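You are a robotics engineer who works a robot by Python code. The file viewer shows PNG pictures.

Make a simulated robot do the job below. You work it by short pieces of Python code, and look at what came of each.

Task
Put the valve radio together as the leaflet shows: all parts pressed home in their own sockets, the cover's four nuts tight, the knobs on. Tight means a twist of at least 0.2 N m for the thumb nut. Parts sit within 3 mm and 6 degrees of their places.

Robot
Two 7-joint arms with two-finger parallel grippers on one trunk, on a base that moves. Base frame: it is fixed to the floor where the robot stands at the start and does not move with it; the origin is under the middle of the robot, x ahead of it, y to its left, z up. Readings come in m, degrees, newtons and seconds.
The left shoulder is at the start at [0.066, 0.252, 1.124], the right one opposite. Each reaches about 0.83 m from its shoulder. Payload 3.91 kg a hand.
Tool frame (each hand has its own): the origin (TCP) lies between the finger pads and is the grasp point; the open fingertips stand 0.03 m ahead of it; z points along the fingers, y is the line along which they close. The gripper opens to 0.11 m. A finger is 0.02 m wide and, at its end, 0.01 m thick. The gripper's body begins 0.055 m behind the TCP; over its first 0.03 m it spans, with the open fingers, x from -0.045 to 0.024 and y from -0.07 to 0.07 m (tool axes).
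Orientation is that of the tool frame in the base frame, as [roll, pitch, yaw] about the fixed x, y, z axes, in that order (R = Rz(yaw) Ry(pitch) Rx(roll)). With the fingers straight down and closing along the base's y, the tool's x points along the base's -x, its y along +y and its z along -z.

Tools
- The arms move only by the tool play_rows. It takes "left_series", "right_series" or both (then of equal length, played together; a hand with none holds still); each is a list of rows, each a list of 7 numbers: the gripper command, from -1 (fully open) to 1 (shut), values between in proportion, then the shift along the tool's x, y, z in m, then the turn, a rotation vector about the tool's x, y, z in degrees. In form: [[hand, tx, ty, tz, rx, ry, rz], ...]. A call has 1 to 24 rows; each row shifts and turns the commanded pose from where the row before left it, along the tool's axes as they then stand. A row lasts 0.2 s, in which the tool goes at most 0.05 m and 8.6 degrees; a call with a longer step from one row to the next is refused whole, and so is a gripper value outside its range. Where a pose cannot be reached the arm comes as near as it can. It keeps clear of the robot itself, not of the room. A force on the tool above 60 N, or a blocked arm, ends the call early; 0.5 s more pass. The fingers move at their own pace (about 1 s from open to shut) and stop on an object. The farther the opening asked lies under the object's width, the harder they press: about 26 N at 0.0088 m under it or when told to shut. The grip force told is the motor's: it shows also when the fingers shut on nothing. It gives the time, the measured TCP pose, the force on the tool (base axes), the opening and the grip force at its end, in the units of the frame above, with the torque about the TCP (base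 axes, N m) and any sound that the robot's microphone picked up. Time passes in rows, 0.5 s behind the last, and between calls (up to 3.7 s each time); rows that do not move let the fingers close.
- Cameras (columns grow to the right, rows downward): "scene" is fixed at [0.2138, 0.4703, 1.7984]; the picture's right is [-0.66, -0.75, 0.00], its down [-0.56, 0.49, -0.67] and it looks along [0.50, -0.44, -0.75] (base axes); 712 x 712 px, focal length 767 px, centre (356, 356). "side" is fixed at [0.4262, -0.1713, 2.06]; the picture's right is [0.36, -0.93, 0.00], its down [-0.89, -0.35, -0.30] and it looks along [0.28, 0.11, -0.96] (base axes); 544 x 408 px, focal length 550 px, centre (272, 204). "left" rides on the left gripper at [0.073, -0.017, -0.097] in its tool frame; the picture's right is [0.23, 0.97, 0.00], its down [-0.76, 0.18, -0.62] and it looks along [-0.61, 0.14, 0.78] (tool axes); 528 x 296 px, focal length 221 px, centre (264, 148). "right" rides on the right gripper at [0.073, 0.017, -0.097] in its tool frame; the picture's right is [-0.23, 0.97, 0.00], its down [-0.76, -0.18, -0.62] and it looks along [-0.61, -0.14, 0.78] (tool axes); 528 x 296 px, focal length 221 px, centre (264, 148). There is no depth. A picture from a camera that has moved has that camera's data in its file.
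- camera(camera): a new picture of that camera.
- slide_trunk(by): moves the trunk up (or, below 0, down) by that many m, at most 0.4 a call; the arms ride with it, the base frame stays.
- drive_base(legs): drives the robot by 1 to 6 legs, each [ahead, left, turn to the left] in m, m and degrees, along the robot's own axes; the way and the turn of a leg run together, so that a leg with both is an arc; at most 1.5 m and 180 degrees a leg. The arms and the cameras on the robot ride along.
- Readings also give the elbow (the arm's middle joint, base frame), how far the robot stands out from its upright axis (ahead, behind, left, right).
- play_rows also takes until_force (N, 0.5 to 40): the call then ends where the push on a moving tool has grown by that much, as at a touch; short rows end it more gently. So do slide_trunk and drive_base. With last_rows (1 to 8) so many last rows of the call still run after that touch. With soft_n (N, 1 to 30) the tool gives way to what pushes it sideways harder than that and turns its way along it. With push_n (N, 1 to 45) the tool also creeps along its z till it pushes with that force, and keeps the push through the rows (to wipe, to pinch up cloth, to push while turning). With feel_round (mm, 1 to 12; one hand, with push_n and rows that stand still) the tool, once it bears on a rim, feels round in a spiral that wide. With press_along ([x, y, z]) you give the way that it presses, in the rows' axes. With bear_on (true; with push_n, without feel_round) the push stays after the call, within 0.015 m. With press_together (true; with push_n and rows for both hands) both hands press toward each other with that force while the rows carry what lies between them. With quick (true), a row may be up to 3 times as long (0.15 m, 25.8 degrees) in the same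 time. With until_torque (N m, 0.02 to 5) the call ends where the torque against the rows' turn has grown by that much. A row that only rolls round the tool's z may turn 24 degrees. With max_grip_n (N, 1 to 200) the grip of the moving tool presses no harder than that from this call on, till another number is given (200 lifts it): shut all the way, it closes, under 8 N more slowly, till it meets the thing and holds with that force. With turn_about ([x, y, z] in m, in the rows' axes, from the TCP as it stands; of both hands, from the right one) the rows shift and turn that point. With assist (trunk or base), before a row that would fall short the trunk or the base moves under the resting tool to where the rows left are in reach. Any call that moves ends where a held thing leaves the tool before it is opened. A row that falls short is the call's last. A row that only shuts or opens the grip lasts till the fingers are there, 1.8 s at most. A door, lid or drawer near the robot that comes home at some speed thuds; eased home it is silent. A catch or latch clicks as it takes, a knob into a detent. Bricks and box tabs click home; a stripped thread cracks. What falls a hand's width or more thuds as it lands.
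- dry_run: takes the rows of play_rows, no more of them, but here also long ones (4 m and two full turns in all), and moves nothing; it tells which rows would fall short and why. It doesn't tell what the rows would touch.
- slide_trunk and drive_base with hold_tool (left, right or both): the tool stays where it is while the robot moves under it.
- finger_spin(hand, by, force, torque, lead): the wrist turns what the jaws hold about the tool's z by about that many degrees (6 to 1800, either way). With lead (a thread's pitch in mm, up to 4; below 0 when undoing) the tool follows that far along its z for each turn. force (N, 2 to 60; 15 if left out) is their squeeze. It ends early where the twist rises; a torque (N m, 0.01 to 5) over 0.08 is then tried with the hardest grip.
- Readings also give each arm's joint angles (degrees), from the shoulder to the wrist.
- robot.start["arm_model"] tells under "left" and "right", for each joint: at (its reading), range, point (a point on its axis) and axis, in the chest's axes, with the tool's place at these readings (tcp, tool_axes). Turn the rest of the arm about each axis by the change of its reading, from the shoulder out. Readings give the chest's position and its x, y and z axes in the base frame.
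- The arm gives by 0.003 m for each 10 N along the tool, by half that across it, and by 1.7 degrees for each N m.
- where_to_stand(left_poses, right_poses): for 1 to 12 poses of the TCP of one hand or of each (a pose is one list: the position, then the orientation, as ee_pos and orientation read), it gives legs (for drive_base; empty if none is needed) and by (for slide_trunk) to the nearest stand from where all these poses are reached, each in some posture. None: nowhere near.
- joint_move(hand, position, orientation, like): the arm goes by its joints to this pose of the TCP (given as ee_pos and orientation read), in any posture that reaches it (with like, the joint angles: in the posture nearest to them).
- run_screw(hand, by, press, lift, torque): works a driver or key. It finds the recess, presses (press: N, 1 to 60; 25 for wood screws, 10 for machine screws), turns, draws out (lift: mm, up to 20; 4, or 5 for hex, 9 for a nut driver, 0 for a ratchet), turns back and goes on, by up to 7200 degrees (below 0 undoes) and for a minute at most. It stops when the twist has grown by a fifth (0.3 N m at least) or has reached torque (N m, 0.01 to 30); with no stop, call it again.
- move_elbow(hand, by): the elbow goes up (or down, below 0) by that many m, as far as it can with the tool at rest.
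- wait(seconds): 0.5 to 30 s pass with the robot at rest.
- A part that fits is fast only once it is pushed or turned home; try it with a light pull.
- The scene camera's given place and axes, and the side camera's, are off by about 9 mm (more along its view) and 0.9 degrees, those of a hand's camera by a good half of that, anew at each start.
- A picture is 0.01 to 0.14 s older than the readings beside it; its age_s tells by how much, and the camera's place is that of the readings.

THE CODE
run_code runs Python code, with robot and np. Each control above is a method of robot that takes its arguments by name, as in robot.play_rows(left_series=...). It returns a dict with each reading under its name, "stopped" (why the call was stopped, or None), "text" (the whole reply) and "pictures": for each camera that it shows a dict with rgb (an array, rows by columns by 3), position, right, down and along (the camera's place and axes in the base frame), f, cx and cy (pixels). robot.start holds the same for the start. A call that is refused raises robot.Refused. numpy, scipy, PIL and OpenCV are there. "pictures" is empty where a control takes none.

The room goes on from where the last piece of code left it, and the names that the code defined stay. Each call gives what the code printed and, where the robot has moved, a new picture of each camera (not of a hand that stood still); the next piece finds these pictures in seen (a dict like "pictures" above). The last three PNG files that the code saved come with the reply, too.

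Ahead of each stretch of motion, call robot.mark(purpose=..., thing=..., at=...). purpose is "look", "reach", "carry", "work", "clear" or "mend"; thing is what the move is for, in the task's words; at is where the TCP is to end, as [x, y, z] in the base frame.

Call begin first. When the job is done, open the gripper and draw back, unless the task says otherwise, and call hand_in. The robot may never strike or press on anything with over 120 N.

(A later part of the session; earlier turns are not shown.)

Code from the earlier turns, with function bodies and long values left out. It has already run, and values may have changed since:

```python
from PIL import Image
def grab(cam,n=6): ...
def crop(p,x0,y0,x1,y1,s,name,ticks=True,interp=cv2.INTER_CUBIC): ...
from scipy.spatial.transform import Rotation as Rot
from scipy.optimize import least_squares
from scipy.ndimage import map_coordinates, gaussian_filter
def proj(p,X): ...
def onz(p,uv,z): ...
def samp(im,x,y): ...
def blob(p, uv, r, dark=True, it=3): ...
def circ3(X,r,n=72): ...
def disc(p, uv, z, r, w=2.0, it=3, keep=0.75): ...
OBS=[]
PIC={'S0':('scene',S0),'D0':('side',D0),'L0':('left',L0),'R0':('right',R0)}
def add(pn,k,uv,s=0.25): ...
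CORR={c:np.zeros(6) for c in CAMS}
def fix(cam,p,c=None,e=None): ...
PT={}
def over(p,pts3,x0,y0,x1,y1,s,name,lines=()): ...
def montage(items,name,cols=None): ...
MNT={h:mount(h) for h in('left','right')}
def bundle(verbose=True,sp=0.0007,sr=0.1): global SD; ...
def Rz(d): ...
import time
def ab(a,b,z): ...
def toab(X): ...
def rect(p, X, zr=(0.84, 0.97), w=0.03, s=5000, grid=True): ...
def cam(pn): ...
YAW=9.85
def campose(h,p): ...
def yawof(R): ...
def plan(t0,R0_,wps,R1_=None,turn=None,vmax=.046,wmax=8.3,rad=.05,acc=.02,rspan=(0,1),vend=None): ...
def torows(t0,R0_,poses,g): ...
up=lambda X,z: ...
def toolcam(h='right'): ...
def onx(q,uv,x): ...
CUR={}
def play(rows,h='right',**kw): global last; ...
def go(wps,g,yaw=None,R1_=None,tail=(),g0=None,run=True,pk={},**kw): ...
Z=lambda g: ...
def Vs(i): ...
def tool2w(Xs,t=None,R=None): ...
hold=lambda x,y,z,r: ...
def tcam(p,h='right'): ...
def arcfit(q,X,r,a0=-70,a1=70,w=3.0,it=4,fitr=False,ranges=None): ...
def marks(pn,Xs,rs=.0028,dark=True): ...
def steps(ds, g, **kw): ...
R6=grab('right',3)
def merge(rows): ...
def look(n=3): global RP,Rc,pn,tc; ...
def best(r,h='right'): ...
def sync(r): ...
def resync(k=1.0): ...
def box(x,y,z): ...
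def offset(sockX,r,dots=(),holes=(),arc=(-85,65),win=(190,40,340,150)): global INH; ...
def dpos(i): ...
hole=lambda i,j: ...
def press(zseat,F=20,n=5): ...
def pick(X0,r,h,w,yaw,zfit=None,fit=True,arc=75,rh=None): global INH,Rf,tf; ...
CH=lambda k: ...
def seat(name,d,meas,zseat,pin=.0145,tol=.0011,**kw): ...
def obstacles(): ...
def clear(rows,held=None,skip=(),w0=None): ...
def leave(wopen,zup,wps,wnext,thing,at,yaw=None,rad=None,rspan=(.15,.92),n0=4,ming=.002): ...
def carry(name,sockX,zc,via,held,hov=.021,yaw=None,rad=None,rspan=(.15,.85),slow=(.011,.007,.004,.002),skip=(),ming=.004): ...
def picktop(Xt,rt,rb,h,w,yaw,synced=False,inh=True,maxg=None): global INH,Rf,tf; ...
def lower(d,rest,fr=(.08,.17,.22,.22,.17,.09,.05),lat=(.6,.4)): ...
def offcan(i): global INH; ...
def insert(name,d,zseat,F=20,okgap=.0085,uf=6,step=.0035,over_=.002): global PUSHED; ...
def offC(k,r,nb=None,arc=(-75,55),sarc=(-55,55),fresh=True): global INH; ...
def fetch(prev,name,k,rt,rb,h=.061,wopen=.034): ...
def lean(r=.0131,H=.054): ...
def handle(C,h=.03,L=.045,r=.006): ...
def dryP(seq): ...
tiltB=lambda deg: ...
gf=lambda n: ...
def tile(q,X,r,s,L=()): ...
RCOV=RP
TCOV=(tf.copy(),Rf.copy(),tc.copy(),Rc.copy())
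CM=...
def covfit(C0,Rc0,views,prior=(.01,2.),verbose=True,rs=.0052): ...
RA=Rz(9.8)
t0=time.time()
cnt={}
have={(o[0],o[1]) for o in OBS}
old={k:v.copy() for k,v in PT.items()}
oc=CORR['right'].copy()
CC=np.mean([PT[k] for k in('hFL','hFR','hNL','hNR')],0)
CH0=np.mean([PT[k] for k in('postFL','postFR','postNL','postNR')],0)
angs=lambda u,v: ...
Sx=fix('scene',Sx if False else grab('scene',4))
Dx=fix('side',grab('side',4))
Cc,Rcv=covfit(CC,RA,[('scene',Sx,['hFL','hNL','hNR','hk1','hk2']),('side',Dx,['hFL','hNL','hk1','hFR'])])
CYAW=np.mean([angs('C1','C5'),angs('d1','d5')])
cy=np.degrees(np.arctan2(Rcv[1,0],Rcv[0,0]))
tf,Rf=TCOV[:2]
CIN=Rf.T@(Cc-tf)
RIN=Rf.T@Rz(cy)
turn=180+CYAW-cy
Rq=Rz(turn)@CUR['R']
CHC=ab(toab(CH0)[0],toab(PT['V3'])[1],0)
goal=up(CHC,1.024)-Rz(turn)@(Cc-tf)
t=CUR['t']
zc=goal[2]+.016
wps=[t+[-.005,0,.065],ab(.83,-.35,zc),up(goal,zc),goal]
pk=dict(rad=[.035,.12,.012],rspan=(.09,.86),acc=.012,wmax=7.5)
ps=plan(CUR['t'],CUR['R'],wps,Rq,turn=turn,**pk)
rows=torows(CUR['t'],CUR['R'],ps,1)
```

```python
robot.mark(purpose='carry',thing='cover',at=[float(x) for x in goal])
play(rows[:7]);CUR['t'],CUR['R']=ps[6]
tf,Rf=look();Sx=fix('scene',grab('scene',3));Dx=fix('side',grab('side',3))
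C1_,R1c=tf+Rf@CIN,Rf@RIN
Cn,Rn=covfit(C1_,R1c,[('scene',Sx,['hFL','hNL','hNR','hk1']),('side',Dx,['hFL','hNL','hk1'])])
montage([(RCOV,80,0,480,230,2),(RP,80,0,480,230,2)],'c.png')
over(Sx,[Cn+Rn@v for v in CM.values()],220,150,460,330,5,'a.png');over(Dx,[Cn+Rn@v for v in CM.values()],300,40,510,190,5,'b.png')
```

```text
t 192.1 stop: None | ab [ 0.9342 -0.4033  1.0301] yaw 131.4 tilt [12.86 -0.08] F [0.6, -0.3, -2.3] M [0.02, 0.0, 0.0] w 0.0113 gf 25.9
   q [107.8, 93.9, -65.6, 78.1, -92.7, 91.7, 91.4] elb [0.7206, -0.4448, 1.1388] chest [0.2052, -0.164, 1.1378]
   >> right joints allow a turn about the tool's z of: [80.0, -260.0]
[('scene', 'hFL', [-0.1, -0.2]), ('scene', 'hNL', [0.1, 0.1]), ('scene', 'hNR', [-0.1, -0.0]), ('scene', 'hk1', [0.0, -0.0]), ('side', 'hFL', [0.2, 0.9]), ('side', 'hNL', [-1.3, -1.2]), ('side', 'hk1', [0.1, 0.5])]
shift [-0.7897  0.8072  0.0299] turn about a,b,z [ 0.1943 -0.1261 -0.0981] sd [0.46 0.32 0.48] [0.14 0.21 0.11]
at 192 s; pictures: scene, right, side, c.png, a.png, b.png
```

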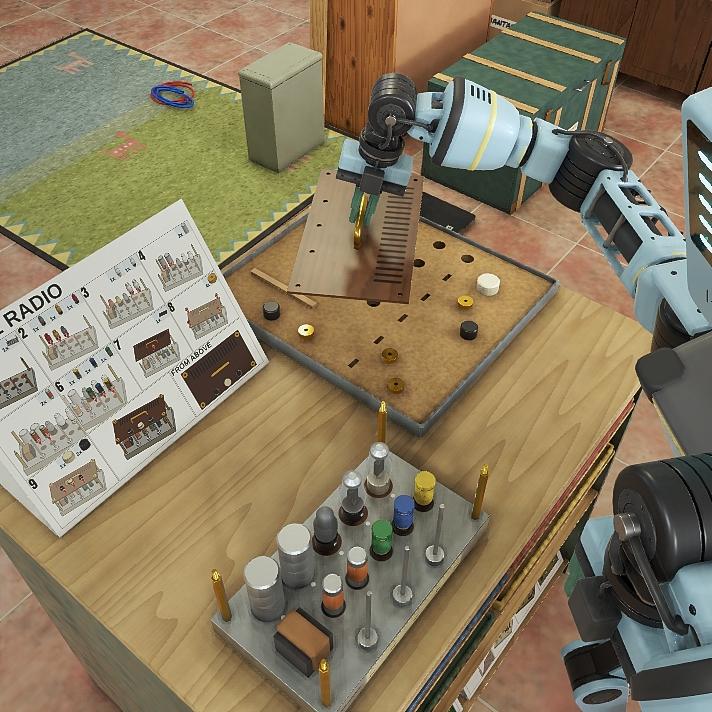

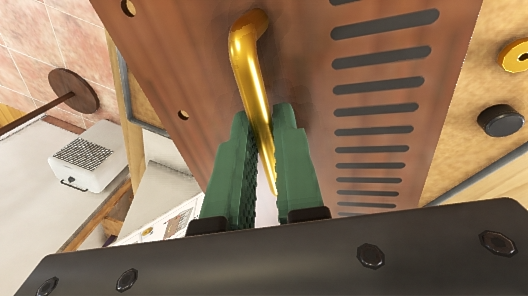

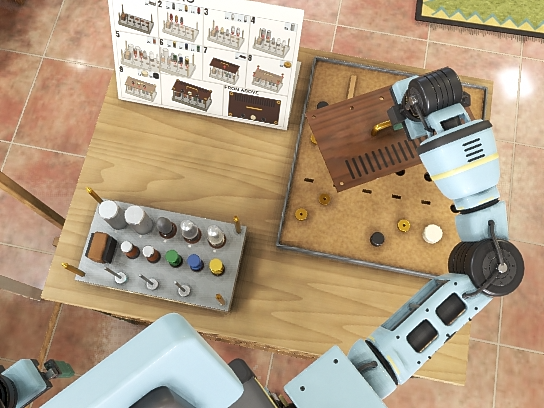

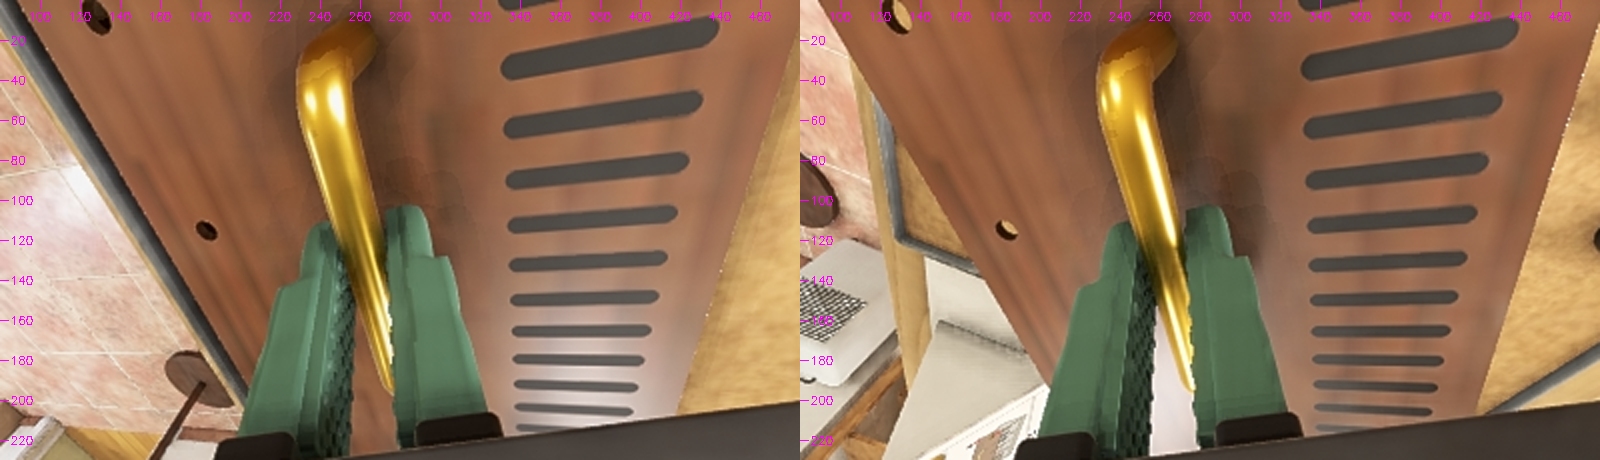

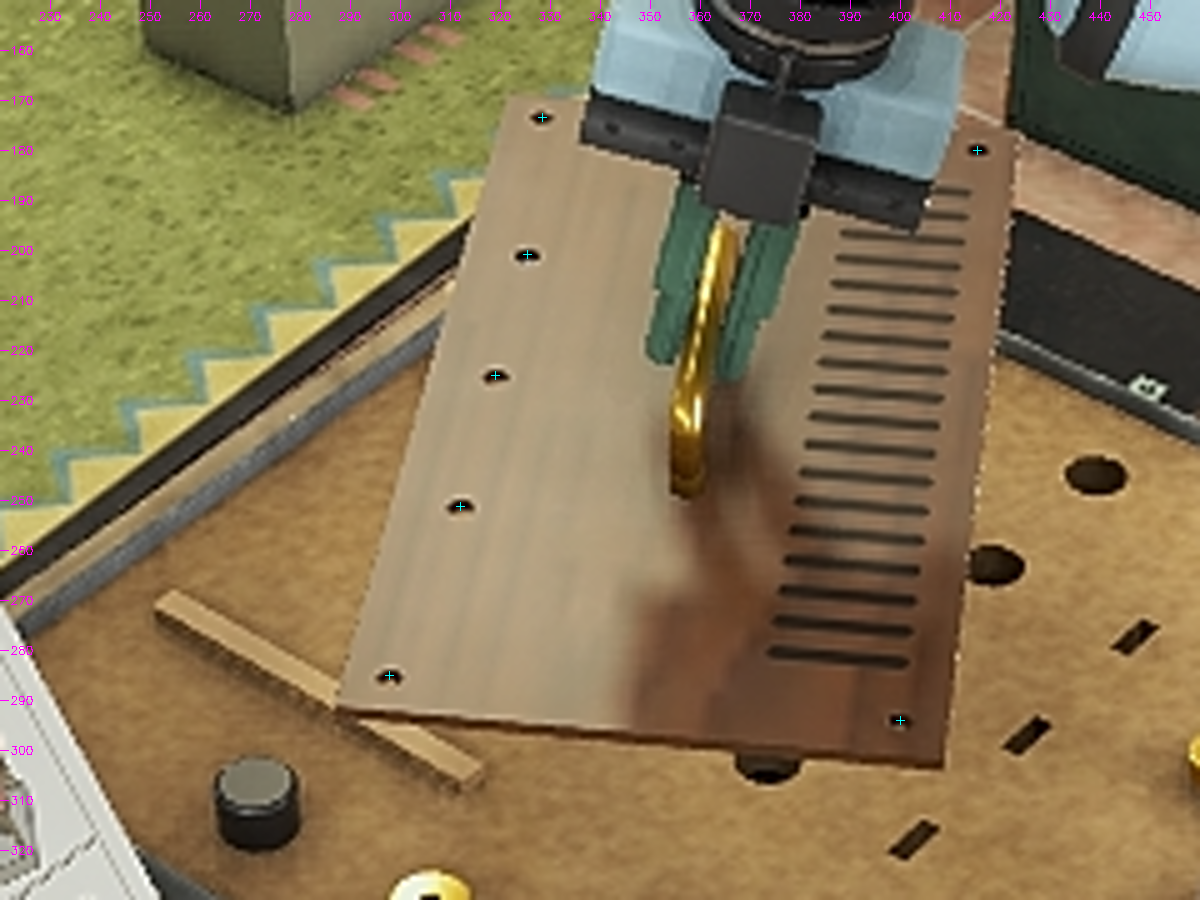

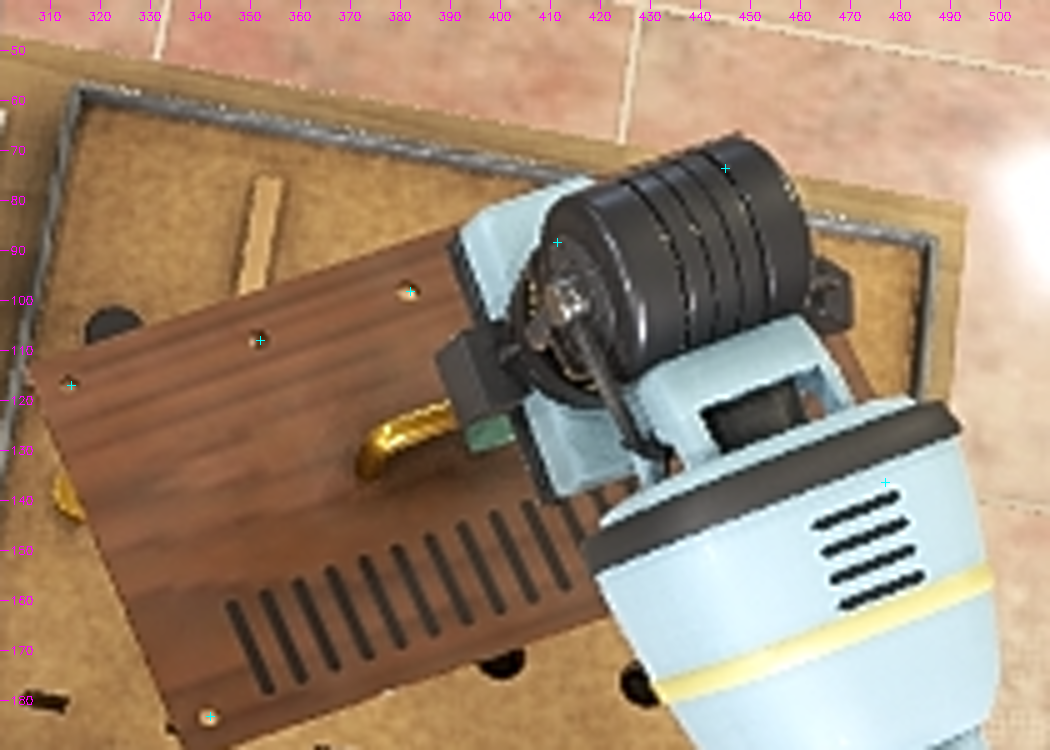

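```python
play(rows[7:]);CUR['t'],CUR['R']=ps[-1];CUR['yaw']=YAW-90
tf,Rf=look();Sx=fix('scene',grab('scene',6));Dx=fix('side',grab('side',6));print(toab(tf-CUR['t'])*1e3)
Cn,Rn=tf+Rf@CIN,Rf@RIN;print(toab(Cn),toab(np.degrees(Rot.from_matrix(Rn@Rz(180+CYAW).T).as_rotvec())))
over(Sx,{k:Cn+Rn@v for k,v in CM.items()},185,370,525,712,4,'a.png');over(Dx,{k:Cn+Rn@v for k,v in CM.items()},40,165,270,325,6,'b.png')
```

```text
t 197.3 stop: None | ab [0.591  0.0403 1.0673] yaw -79.9 tilt [12.78  0.08] F [-0.5, -0.4, -3.7] M [-0.01, -0.01, 0.02] w 0.0113 gf 26.2
   q [123.1, 36.5, -78.1, 93.6, -71.6, 101.0, 19.9] elb [0.7257, -0.1306, 1.1715] chest [0.2042, -0.1655, 1.1428]
   >> right joints allow a turn about the tool's z of: [160.0, -190.0]
[ 0.5955 -0.5759 -3.2713]
[0.5885 0.0417 1.0207] [ 0.2022 -0.2138  0.1017]
at 197 s; pictures: scene, right, side, a.png, b.png
```

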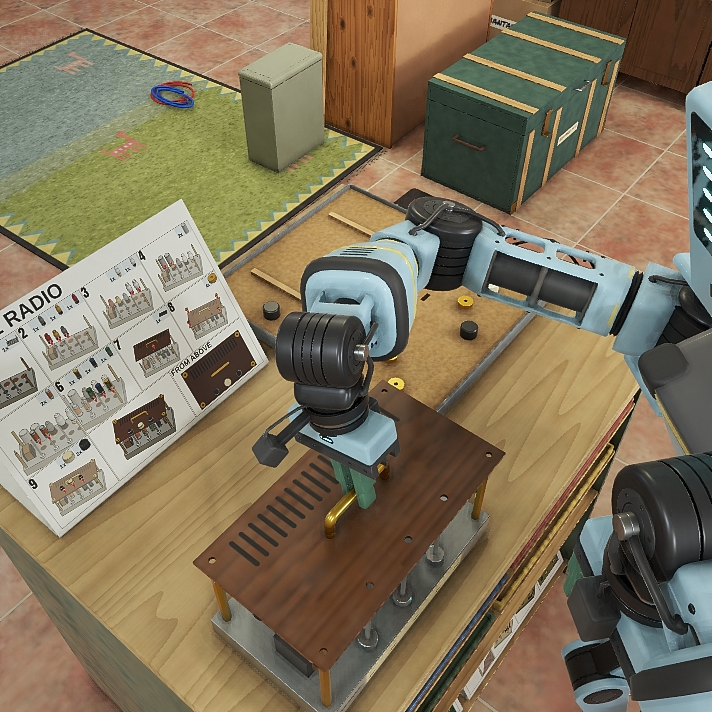

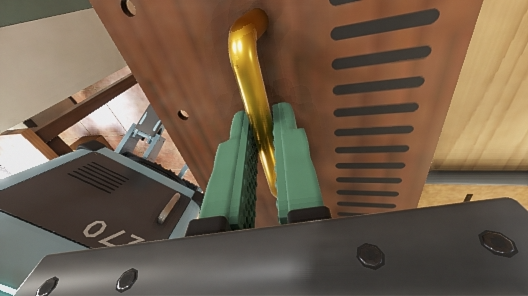

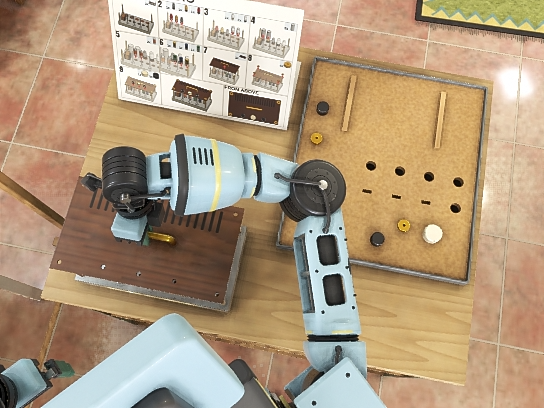

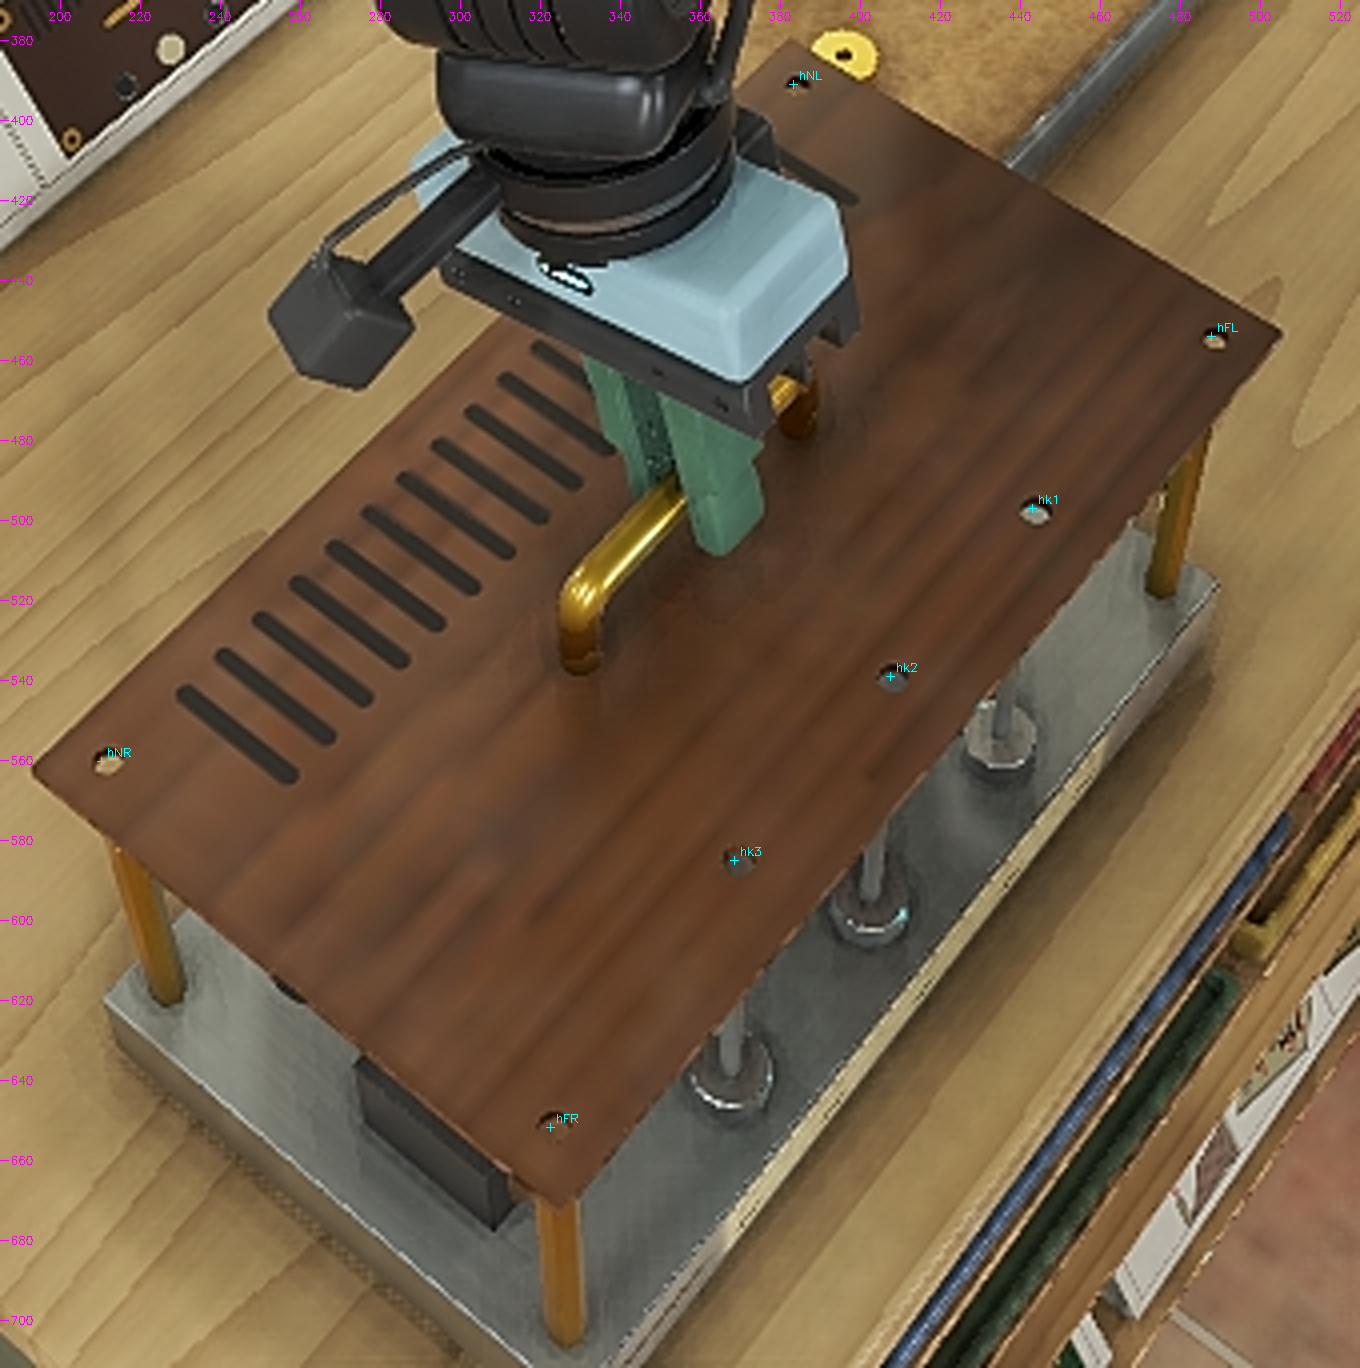

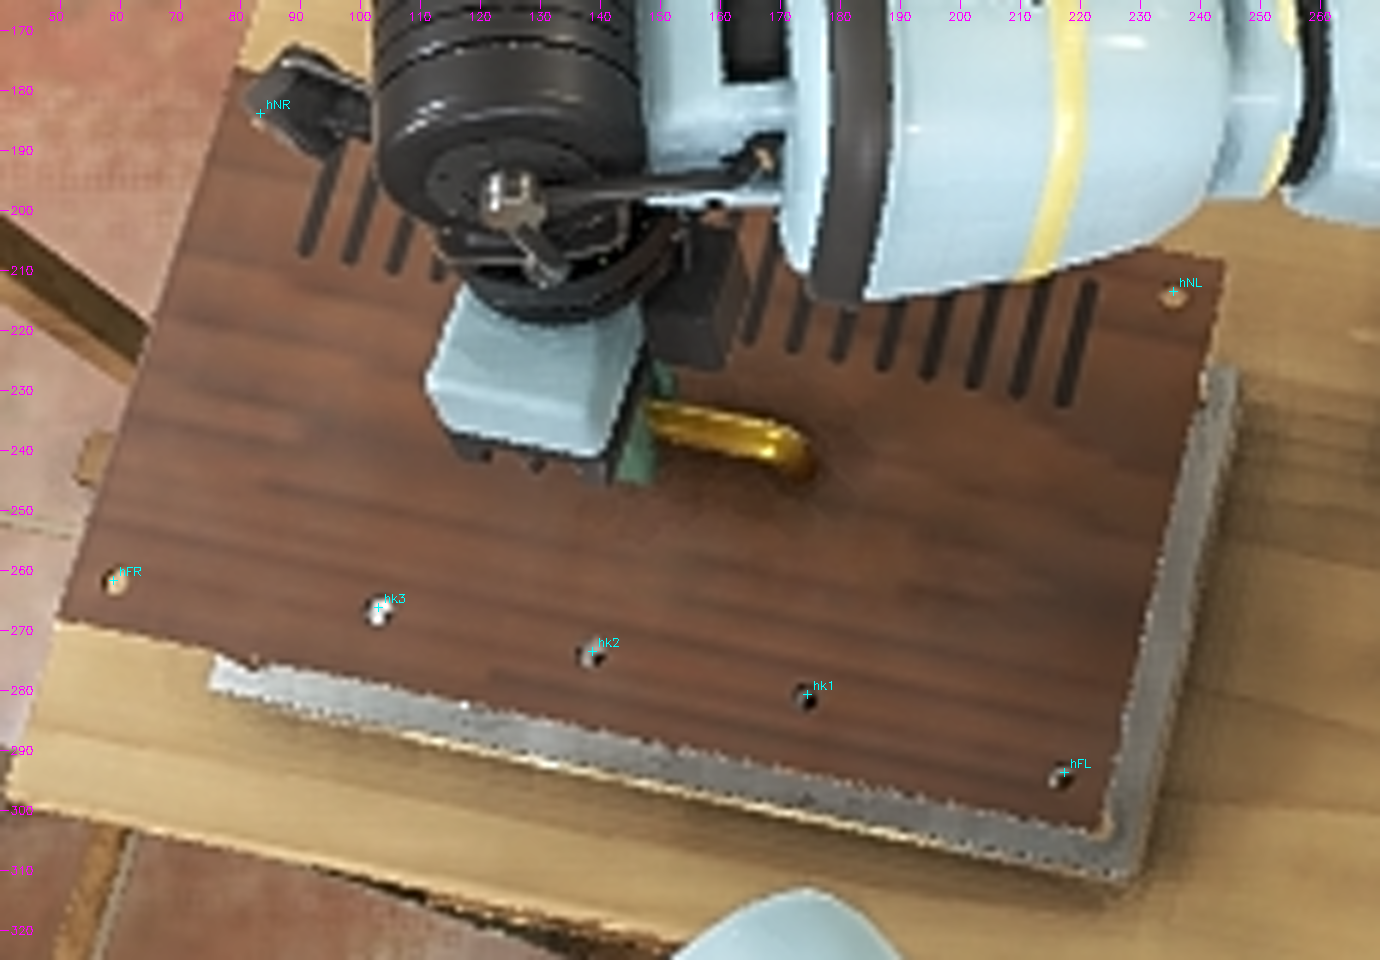

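```python
def patch(q,C,R,c,hw,res=.0002):
    xs=np.arange(-hw[0],hw[0]+1e-9,res);ys=np.arange(-hw[1],hw[1]+1e-9,res);X,Y=np.meshgrid(xs,ys,indexing='ij')
    Pw=C+(np.stack([X+c[0],Y+c[1],0*X],-1))@R.T;uv=proj(q,Pw)
    v=np.stack([map_coordinates(q['rgb'][...,k].astype(np.float32),[uv[...,1]-.5,uv[...,0]-.5],order=1) for k in range(3)],-1)
    return X,Y,v
def holec(q,C,R,k):
    c=CM[k][:2].copy()
    for i in range(4):
        X,Y,v=patch(q,C,R,c,(.0085,.0085));r=np.hypot(X,Y);bg=np.median(v[(r>.0068)&(r<.0085)],0)
        dv=np.linalg.norm(v-bg,axis=-1);w=np.clip((dv-10)/22,0,1)*(r<.0065)
        c=c+np.array([(w*X).sum(),(w*Y).sum()])/w.sum()
    return proj(q,C+R@np.r_[c,0]),np.sqrt(w.sum()*.0002**2/np.pi)
def slotc(q,C,R,c0):
    c=np.array(c0[:2],float)
    for i in range(3):
        X,Y,v=patch(q,C,R,c,(.027,.0065),.0004);g=v[...,0];bg=np.percentile(g,80);mn=np.percentile(g,8)
        w=np.clip(((bg-g)/(bg-mn)-.3)/.4,0,1);c=c+np.array([(w*X).sum(),(w*Y).sum()])/w.sum()
    return c
C0,R0c=covfit(CC,RA,[('scene',cam('S0'),['hFL','hFR','hNL','hk1','hk2']),('side',cam('D0'),['hFL','hFR','hNL','hNR','hk1','hk2'])],verbose=False)
X,Y,v=patch(cam('D0'),C0,R0c,(-.052,0),(.001,.14),.0005);g=v[...,0].mean(0)
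from scipy.signal import find_peaks
pk_=Y[0][find_peaks(-g,distance=15,prominence=15)[0]];print(len(pk_),pk_)
SL=np.array([[slotc(cam(n),C0,R0c,(-.052,y)) for y in pk_] for n in('S0','D0')]);print(SL.mean(1),SL.std(1)[:,0],np.polyfit(np.arange(len(pk_)),SL.mean(0)[:,1],1))
```

```text
18 [-0.1275 -0.1115 -0.099  -0.0825 -0.0665 -0.052  -0.0355 -0.0235 -0.007   0.0075  0.024   0.036   0.0525  0.069   0.0835  0.0975  0.112   0.1285]
[[-0.0579  0.0002]
 [-0.0577  0.0003]] [0.0005 0.0008] [ 0.015  -0.1273]
at 197 s; pictures: none, as the robot has not moved
```

```python
SLM=np.array([[SL[:,:,0].mean(),.0002+.01502*(i-8.5),0] for i in range(18)])
def covfit2(C,R,views,prior=(.0015,.0015,.0012,.3,.3,.4)):
    C0_,R0_=C.copy(),R.copy()
    for it in range(2):
        obs=[]
        for nm,q,ks,sl in views:
            for k in ks: uv,rr=holec(q,C,R,k);obs.append((nm,q,k,CM[k],uv,.2))
            for i in sl: c=slotc(q,C,R,SLM[i]);obs.append((nm,q,i,SLM[i],proj(q,C+R@np.r_[c,0]),.3))
        def f(x):
            Rr=Rot.from_rotvec(x[3:]).as_matrix()@R0_
            return np.r_[np.concatenate([(proj(q,C0_+x[:3]+Rr@m_)-uv)/s for _,q,k,m_,uv,s in obs]),x[:3]/prior[:3],x[3:]/np.radians(prior[3:])]
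        o=least_squares(f,np.zeros(6),x_scale=1e-3,loss='soft_l1');x=o.x;C=C0_+x[:3];R=Rot.from_rotvec(x[3:]).as_matrix()@R0_
    sd=np.sqrt(np.diag(np.linalg.inv(o.jac.T@o.jac)))
    print([(nm[:2],k,np.round(proj(q,C+R@m_)-uv,1).tolist()) for nm,q,k,m_,uv,s in obs])
    print('centre',toab(C),'turn err a,b,z',toab(np.degrees(Rot.from_matrix(R@Rz(180+CYAW).T).as_rotvec())),'sd',np.round(sd[:3]*1e3,2),np.round(np.degrees(sd[3:]),2))
    for k,p in dict(hNR='postFL',hNL='postFR',hFR='postNL',hFL='postNR',hk3='sh1',hk2='sh2',hk1='sh3').items(): print('  ',p,np.round(toab(PT[p]-(C+R@CM[k]))*1e3,1),end='')
    print();return C,R
VIEWS=lambda:[('scene',Sx,['hNR','hFL','hk1','hk2','hk3','hNL'],range(0,9)),('side',Dx,['hFR','hk3','hk2','hk1','hFL','hNL'],[17,16])]
Cn,Rn=covfit2(tf+Rf@CIN,Rf@RIN,VIEWS())
montage([tile(Sx,Cn+Rn@CM[k],8,16,[circ3(Cn+Rn@CM[k],.004)]) for k in CM]+[tile(Dx,Cn+Rn@CM[k],8,16,[circ3(Cn+Rn@CM[k],.004)]) for k in CM],'a.png',7)
```

```text
[('sc', 'hNR', [-0.5, -0.1]), ('sc', 'hFL', [0.4, -0.1]), ('sc', 'hk1', [0.2, -0.2]), ('sc', 'hk2', [0.2, 0.3]), ('sc', 'hk3', [-0.2, 0.1]), ('sc', 'hNL', [0.1, 0.4]), ('sc', 0, [-0.2, 0.0]), ('sc', 1, [-0.4, -0.1]), ('sc', 2, [-0.2, 0.1]), ('sc', 3, [0.1, 0.3]), ('sc', 4, [0.1, 0.2]), ('sc', 5, [0.1, 0.2]), ('sc', 6, [-0.1, 0.1]), ('sc', 7, [-1.7, -1.0]), ('sc', 8, [-0.9, -0.6]), ('si', 'hFR', [-0.1, 0.2]), ('si', 'hk3', [-0.1, 0.1]), ('si', 'hk2', [0.1, 0.2]), ('si', 'hk1', [0.1, 0.3]), ('si', 'hFL', [0.4, 0.0]), ('si', 'hNL', [0.2, -0.1]), ('si', 17, [0.4, -0.3]), ('si', 16, [0.5, -0.9])]
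centre [0.5873 0.0412 1.0208] turn err a,b,z [ 0.1941 -0.171  -0.0563] sd [0.15 0.12 0.3 ] [0.12 0.17 0.06]
   postFL [ -0.3   0.2 -23.5]   postFR [  0.9   1.2 -22.5]   postNL [  0.6   0.2 -23.1]   postNR [  0.6   1.2 -22. ]   sh1 [  0.3   0.3 -18. ]   sh2 [  0.3   0.9 -17.8]   sh3 [  0.1   1.5 -17.6]
at 197 s; pictures: a.png
```

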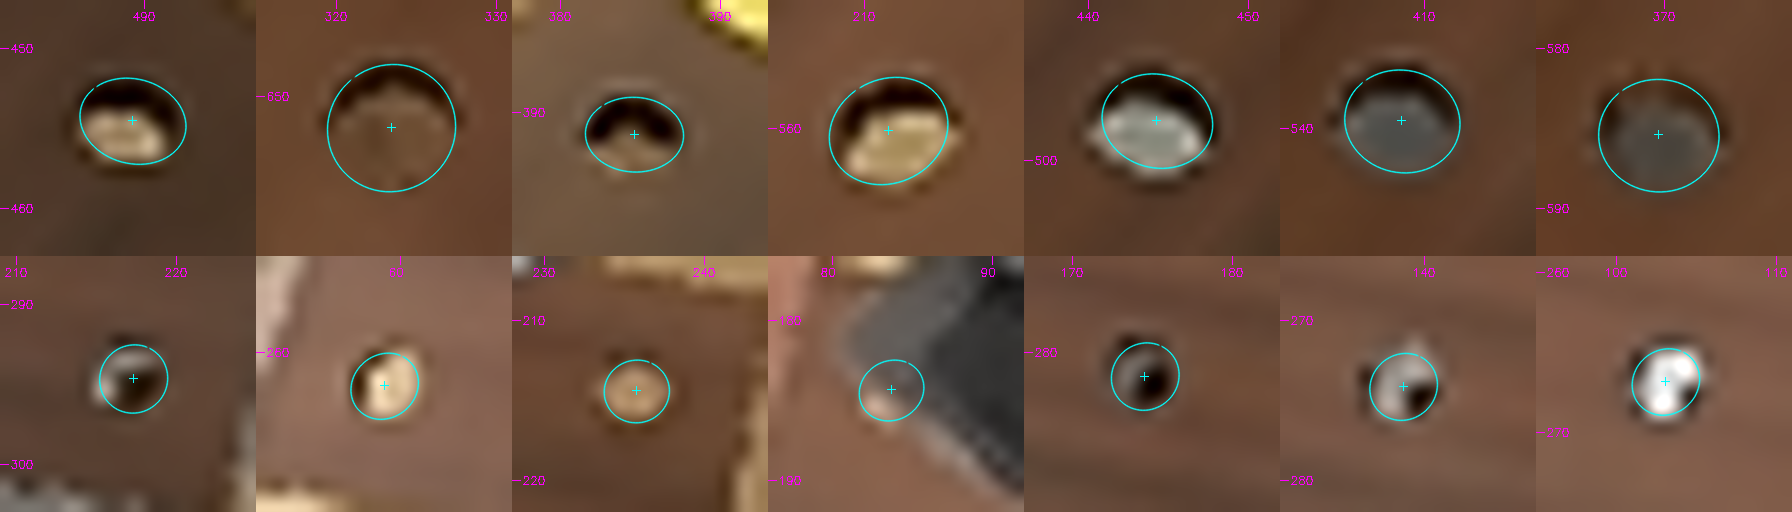

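```python
d=ab(.0004,.0007,0);z0=tf[2];zc0=Cn[2]
robot.mark(purpose='carry',thing='cover',at=[float(x) for x in tf+d-[0,0,.035]])
r=steps([d*.6+[0,0,-.004],d*.4+[0,0,-.004]]+[[0,0,-.003]]*3+[[0,0,-.0035]]*7,1,until_force=6)
tf,Rf=look();print('plate top',zc0+tf[2]-z0)
Sx=fix('scene',grab('scene',4));Dx=fix('side',grab('side',4))
crop(Sx,185,370,525,712,4,'a.png');crop(Dx,40,165,270,325,6,'b.png')
```

```text
t 200.1 stop: stopped in row 12 (right hand): the force on the tool changed by as much as was asked; the commanded pose now lies on the row's line, as far along as the tool got | ab [0.5906 0.0404 1.0355] yaw -79.9 tilt [12.81  0.15] F [1.1, 2.1, -1.6] M [0.03, -0.04, 0.01] w 0.0113 gf 26.0
   q [119.8, 37.5, -79.1, 95.7, -74.2, 98.1, 19.7] elb [0.728, -0.1336, 1.1537] chest [0.2042, -0.1652, 1.1427]
   >> right joints allow a turn about the tool's z of: [160.0, -190.0]
   >> stopped in row 12 (right hand): the force on the tool changed by as much as was asked; the commanded pose now lies on the row's line, as far along as the tool got
plate top 0.9890345661103537
at 200 s; pictures: scene, right, side, a.png, b.png
```

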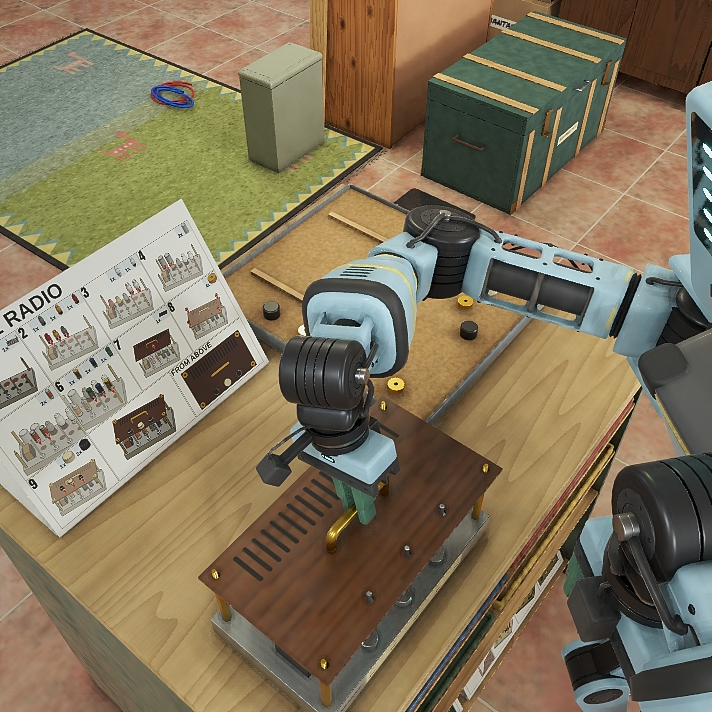

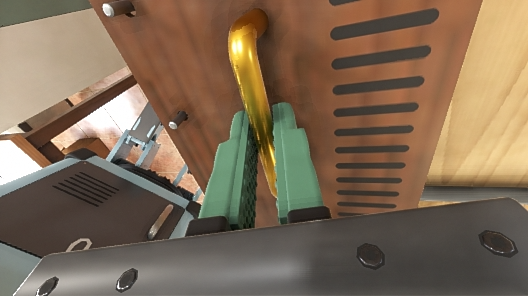

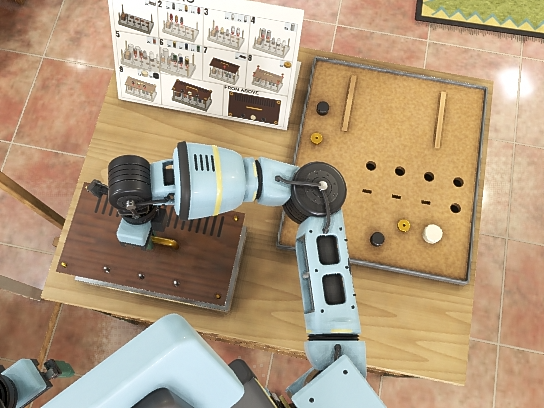

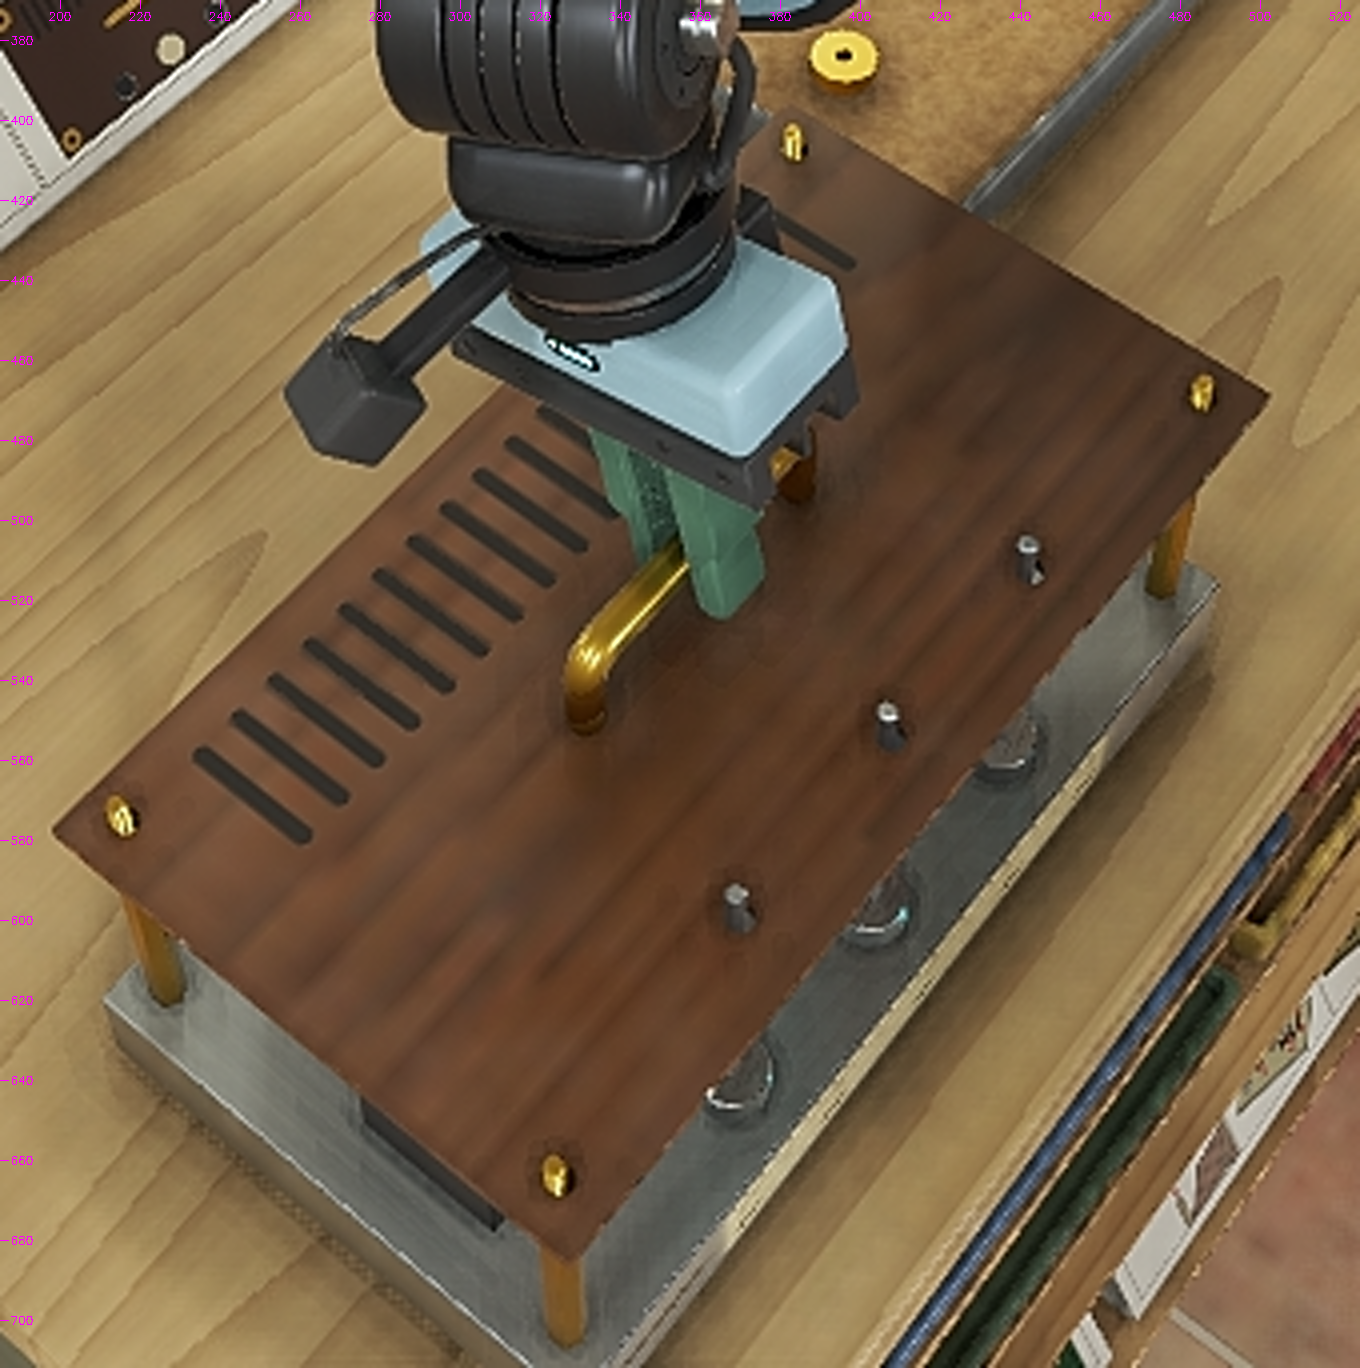

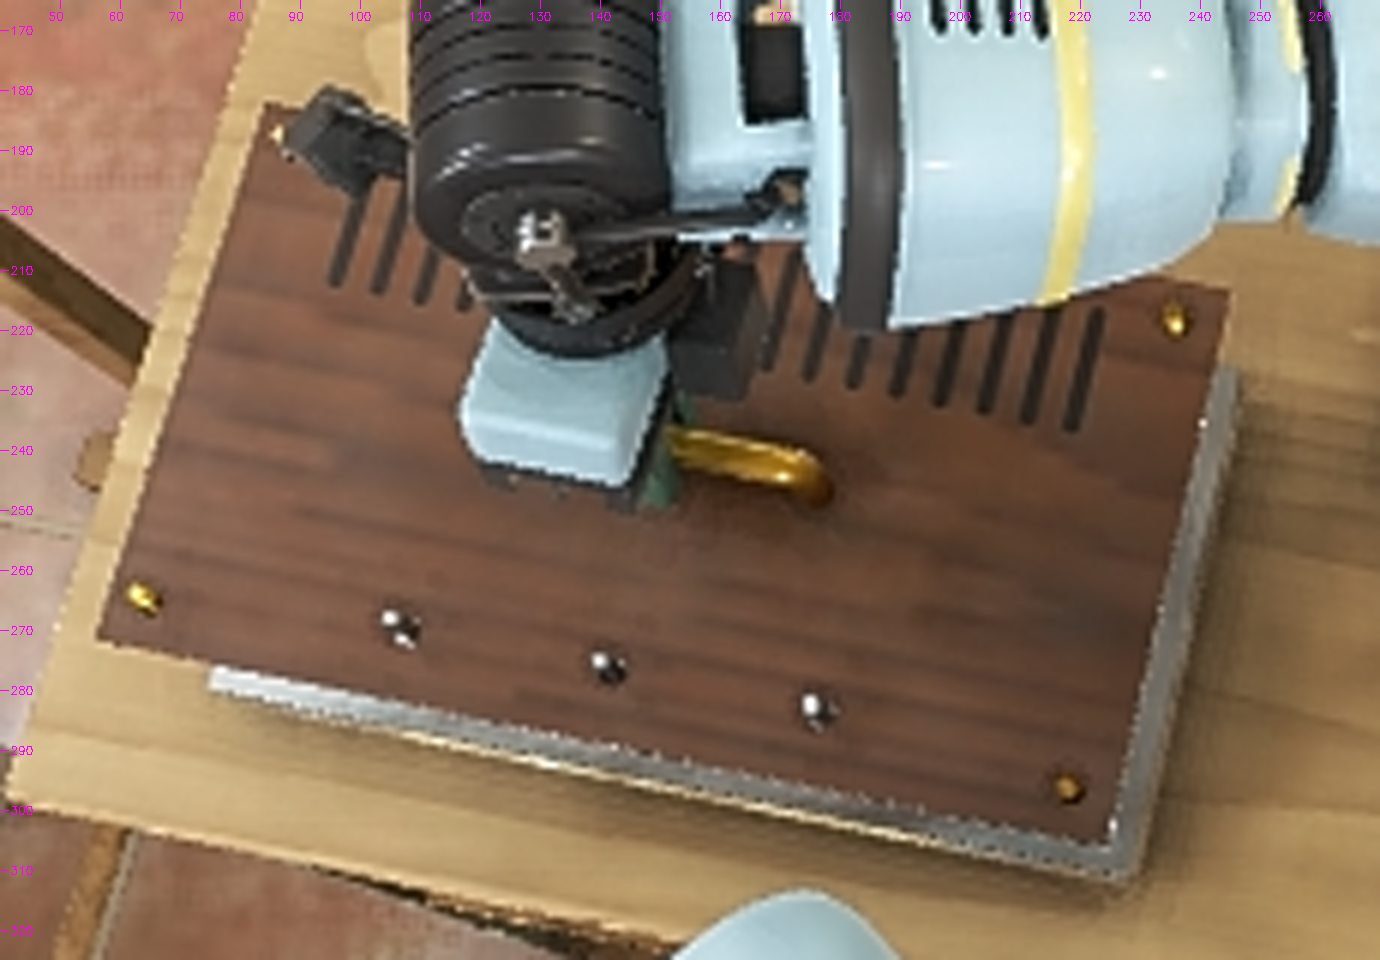

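```python
robot.mark(purpose='work',thing='cover',at=[float(x) for x in tf])
dn=CUR['R'].T@np.array([0,0,-1.]);z1=tf[2]
r=play([Z(1)]*4,push_n=10,press_along=[float(x) for x in dn]);sync(r)
tf,Rf=look();print('plate top',zc0+tf[2]-z0,'sank',(z1-tf[2])*1e3)
Sx=fix('scene',grab('scene',4));Dx=fix('side',grab('side',4))
Cn,Rn=covfit2(up(CHC,.988),Rz(180+CYAW),[('scene',Sx,[],range(0,7)),('side',Dx,[],[17,16])],prior=(.0007,.0007,.003,.5,.5,.2))
```

```text
t 201.1 stop: None | ab [0.5908 0.0405 1.0359] yaw -79.9 tilt [12.78  0.21] F [2.5, 1.9, 7.8] M [-0.07, -0.02, 0.0] w 0.0113 gf 25.7
   q [119.8, 37.5, -79.0, 95.6, -74.3, 98.1, 19.6] elb [0.728, -0.1336, 1.1537] chest [0.2039, -0.1655, 1.1428]
   >> right joints allow a turn about the tool's z of: [160.0, -190.0]
plate top 0.9892931492599246 sank -0.2585831495707236
[('sc', 0, [-0.1, 0.1]), ('sc', 1, [-0.3, -0.1]), ('sc', 2, [-0.3, -0.1]), ('sc', 3, [0.1, 0.1]), ('sc', 4, [0.2, 0.1]), ('sc', 5, [0.2, 0.1]), ('sc', 6, [0.1, 0.0]), ('si', 17, [0.0, 0.0]), ('si', 16, [0.2, -0.8])]
centre [0.5856 0.0414 0.9896] turn err a,b,z [ 0.0453 -0.0399 -0.0014] sd [0.43 0.25 0.99] [0.38 0.49 0.15]
   postFL [ 1.6 -0.2  8.3]   postFR [2.5 0.9 8.5]   postNL [2.5 0.  8.4]   postNR [2.2 1.  8.6]   sh1 [ 2.1  0.1 13.2]   sh2 [ 2.1  0.7 13.3]   sh3 [ 1.8  1.3 13.3]
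at 201 s; pictures: scene, side
```

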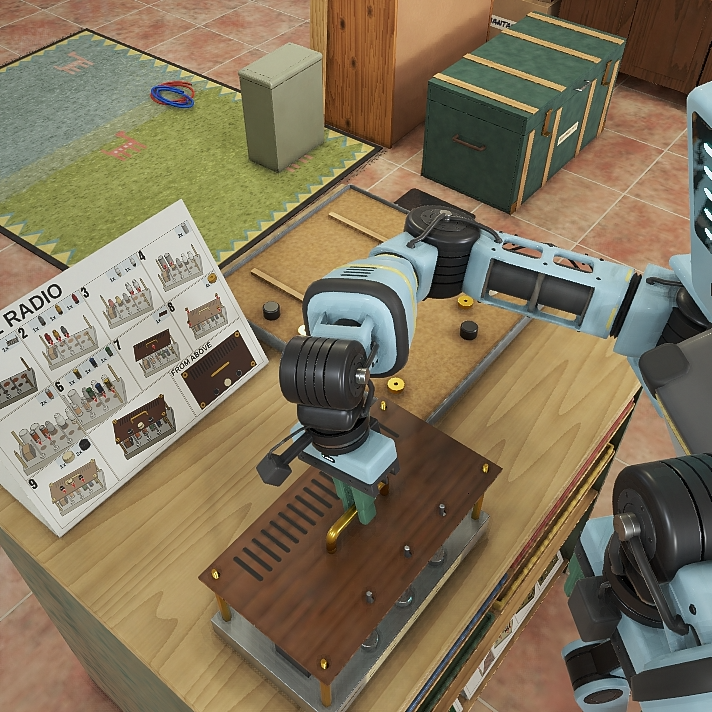

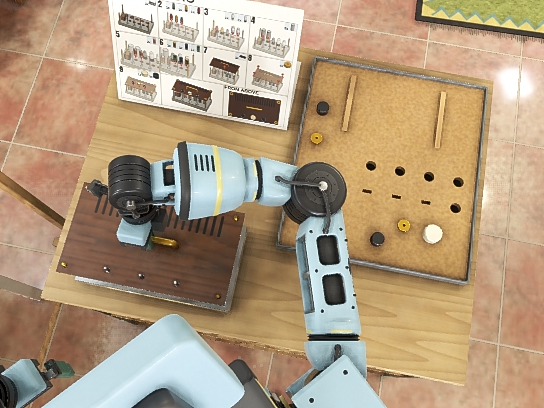

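```python
PIC['R6']=('right',R6)
def hexa(X,z,r,a0): 
    a=np.radians(a0+60*np.arange(7));return up(X,z)+r*np.stack([np.cos(a),np.sin(a),0*a],-1)
ims=[]
for n,win,s in (('R4',(285,20,345,80),10),('R5',(305,45,395,135),7),('R6',(365,80,515,270),4)):
    over(cam(n),[],*win,s,'a.png',[hexa(PT['postFL'],.9845,.0058,9.9),circ3(up(PT['postFL'],.9992),.002)]);ims.append(np.array(Image.open('a.png')))
montage(ims,'a.png')
im=rect(cam('R6'),PT['postFL']+(cam('R6')['position']-PT['postFL'])*[1,1,0]/np.linalg.norm((cam('R6')['position']-PT['postFL'])[:2])*.003,(.98,1.005),.008,30000,False)
Image.fromarray(im).save('b.png')
montage([tile(cam('R39'),PT['nutA'],26,11),tile(cam('R39'),PT['nutB'],26,11),tile(cam('R34'),PT['nutC'],26,11),tile(cam('R1'),PT['nutA'],14,20),tile(cam('R62'),PT['nutD'],14,20) if False else tile(cam('R25'),PT['nutA'],18,16),tile(cam('R9'),PT['cream'],40,7) if False else tile(cam('R23'),PT['cream'],40,7)],'c.png',3)
```

```text
Traceback (most recent call last):
  File "code81", line 11, in <module>
    montage([tile(cam('R39'),PT['nutA'],26,11),tile(cam('R39'),PT['nutB'],26,11),tile(cam('R34'),PT['nutC'],26,11),tile(cam('R1'),PT['nutA'],14,20),tile(cam('R62'),PT['nutD'],14,20) if False else tile(cam('R25'),PT['nutA'],18,16),tile(cam('R9'),PT['cream'],40,7) if False else tile(cam('R23'),PT['cream'],40,7)],'c.png',3)
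                                                                                                                                                                                                                                                                                     ~~~~^^^^^^^^^^^^^^^^^^^^^^^^^^^^^
  File "code71", line 6, in tile
    u=np.round(proj(q,X)).astype(int);over(q,[X],u[0]-r,u[1]-r,u[0]+r,u[1]+r,s,'_u.png',L);im=np.array(Image.open('_u.png'));os.remove('_u.png');return im
                                      ~~~~^^^^^^^^^^^^^^^^^^^^^^^^^^^^^^^^^^^^^^^^^^^^^^^^
  File "code7", line 3, in over
    crop(p,x0,y0,x1,y1,s,name);im=np.array(Image.open(name))
    ~~~~^^^^^^^^^^^^^^^^^^^^^^
  File "code2", line 15, in crop
    im=cv2.resize(im,None,fx=s,fy=s,interpolation=interp).copy()
       ~~~~~~~~~~^^^^^^^^^^^^^^^^^^^^^^^^^^^^^^^^^^^^^^^^
cv2.error: OpenCV(4.12.0) /io/opencv/modules/imgproc/src/resize.cpp:4208: error: (-215:Assertion failed) !ssize.empty() in function 'resize'
at 201 s; pictures: a.png, b.png
```

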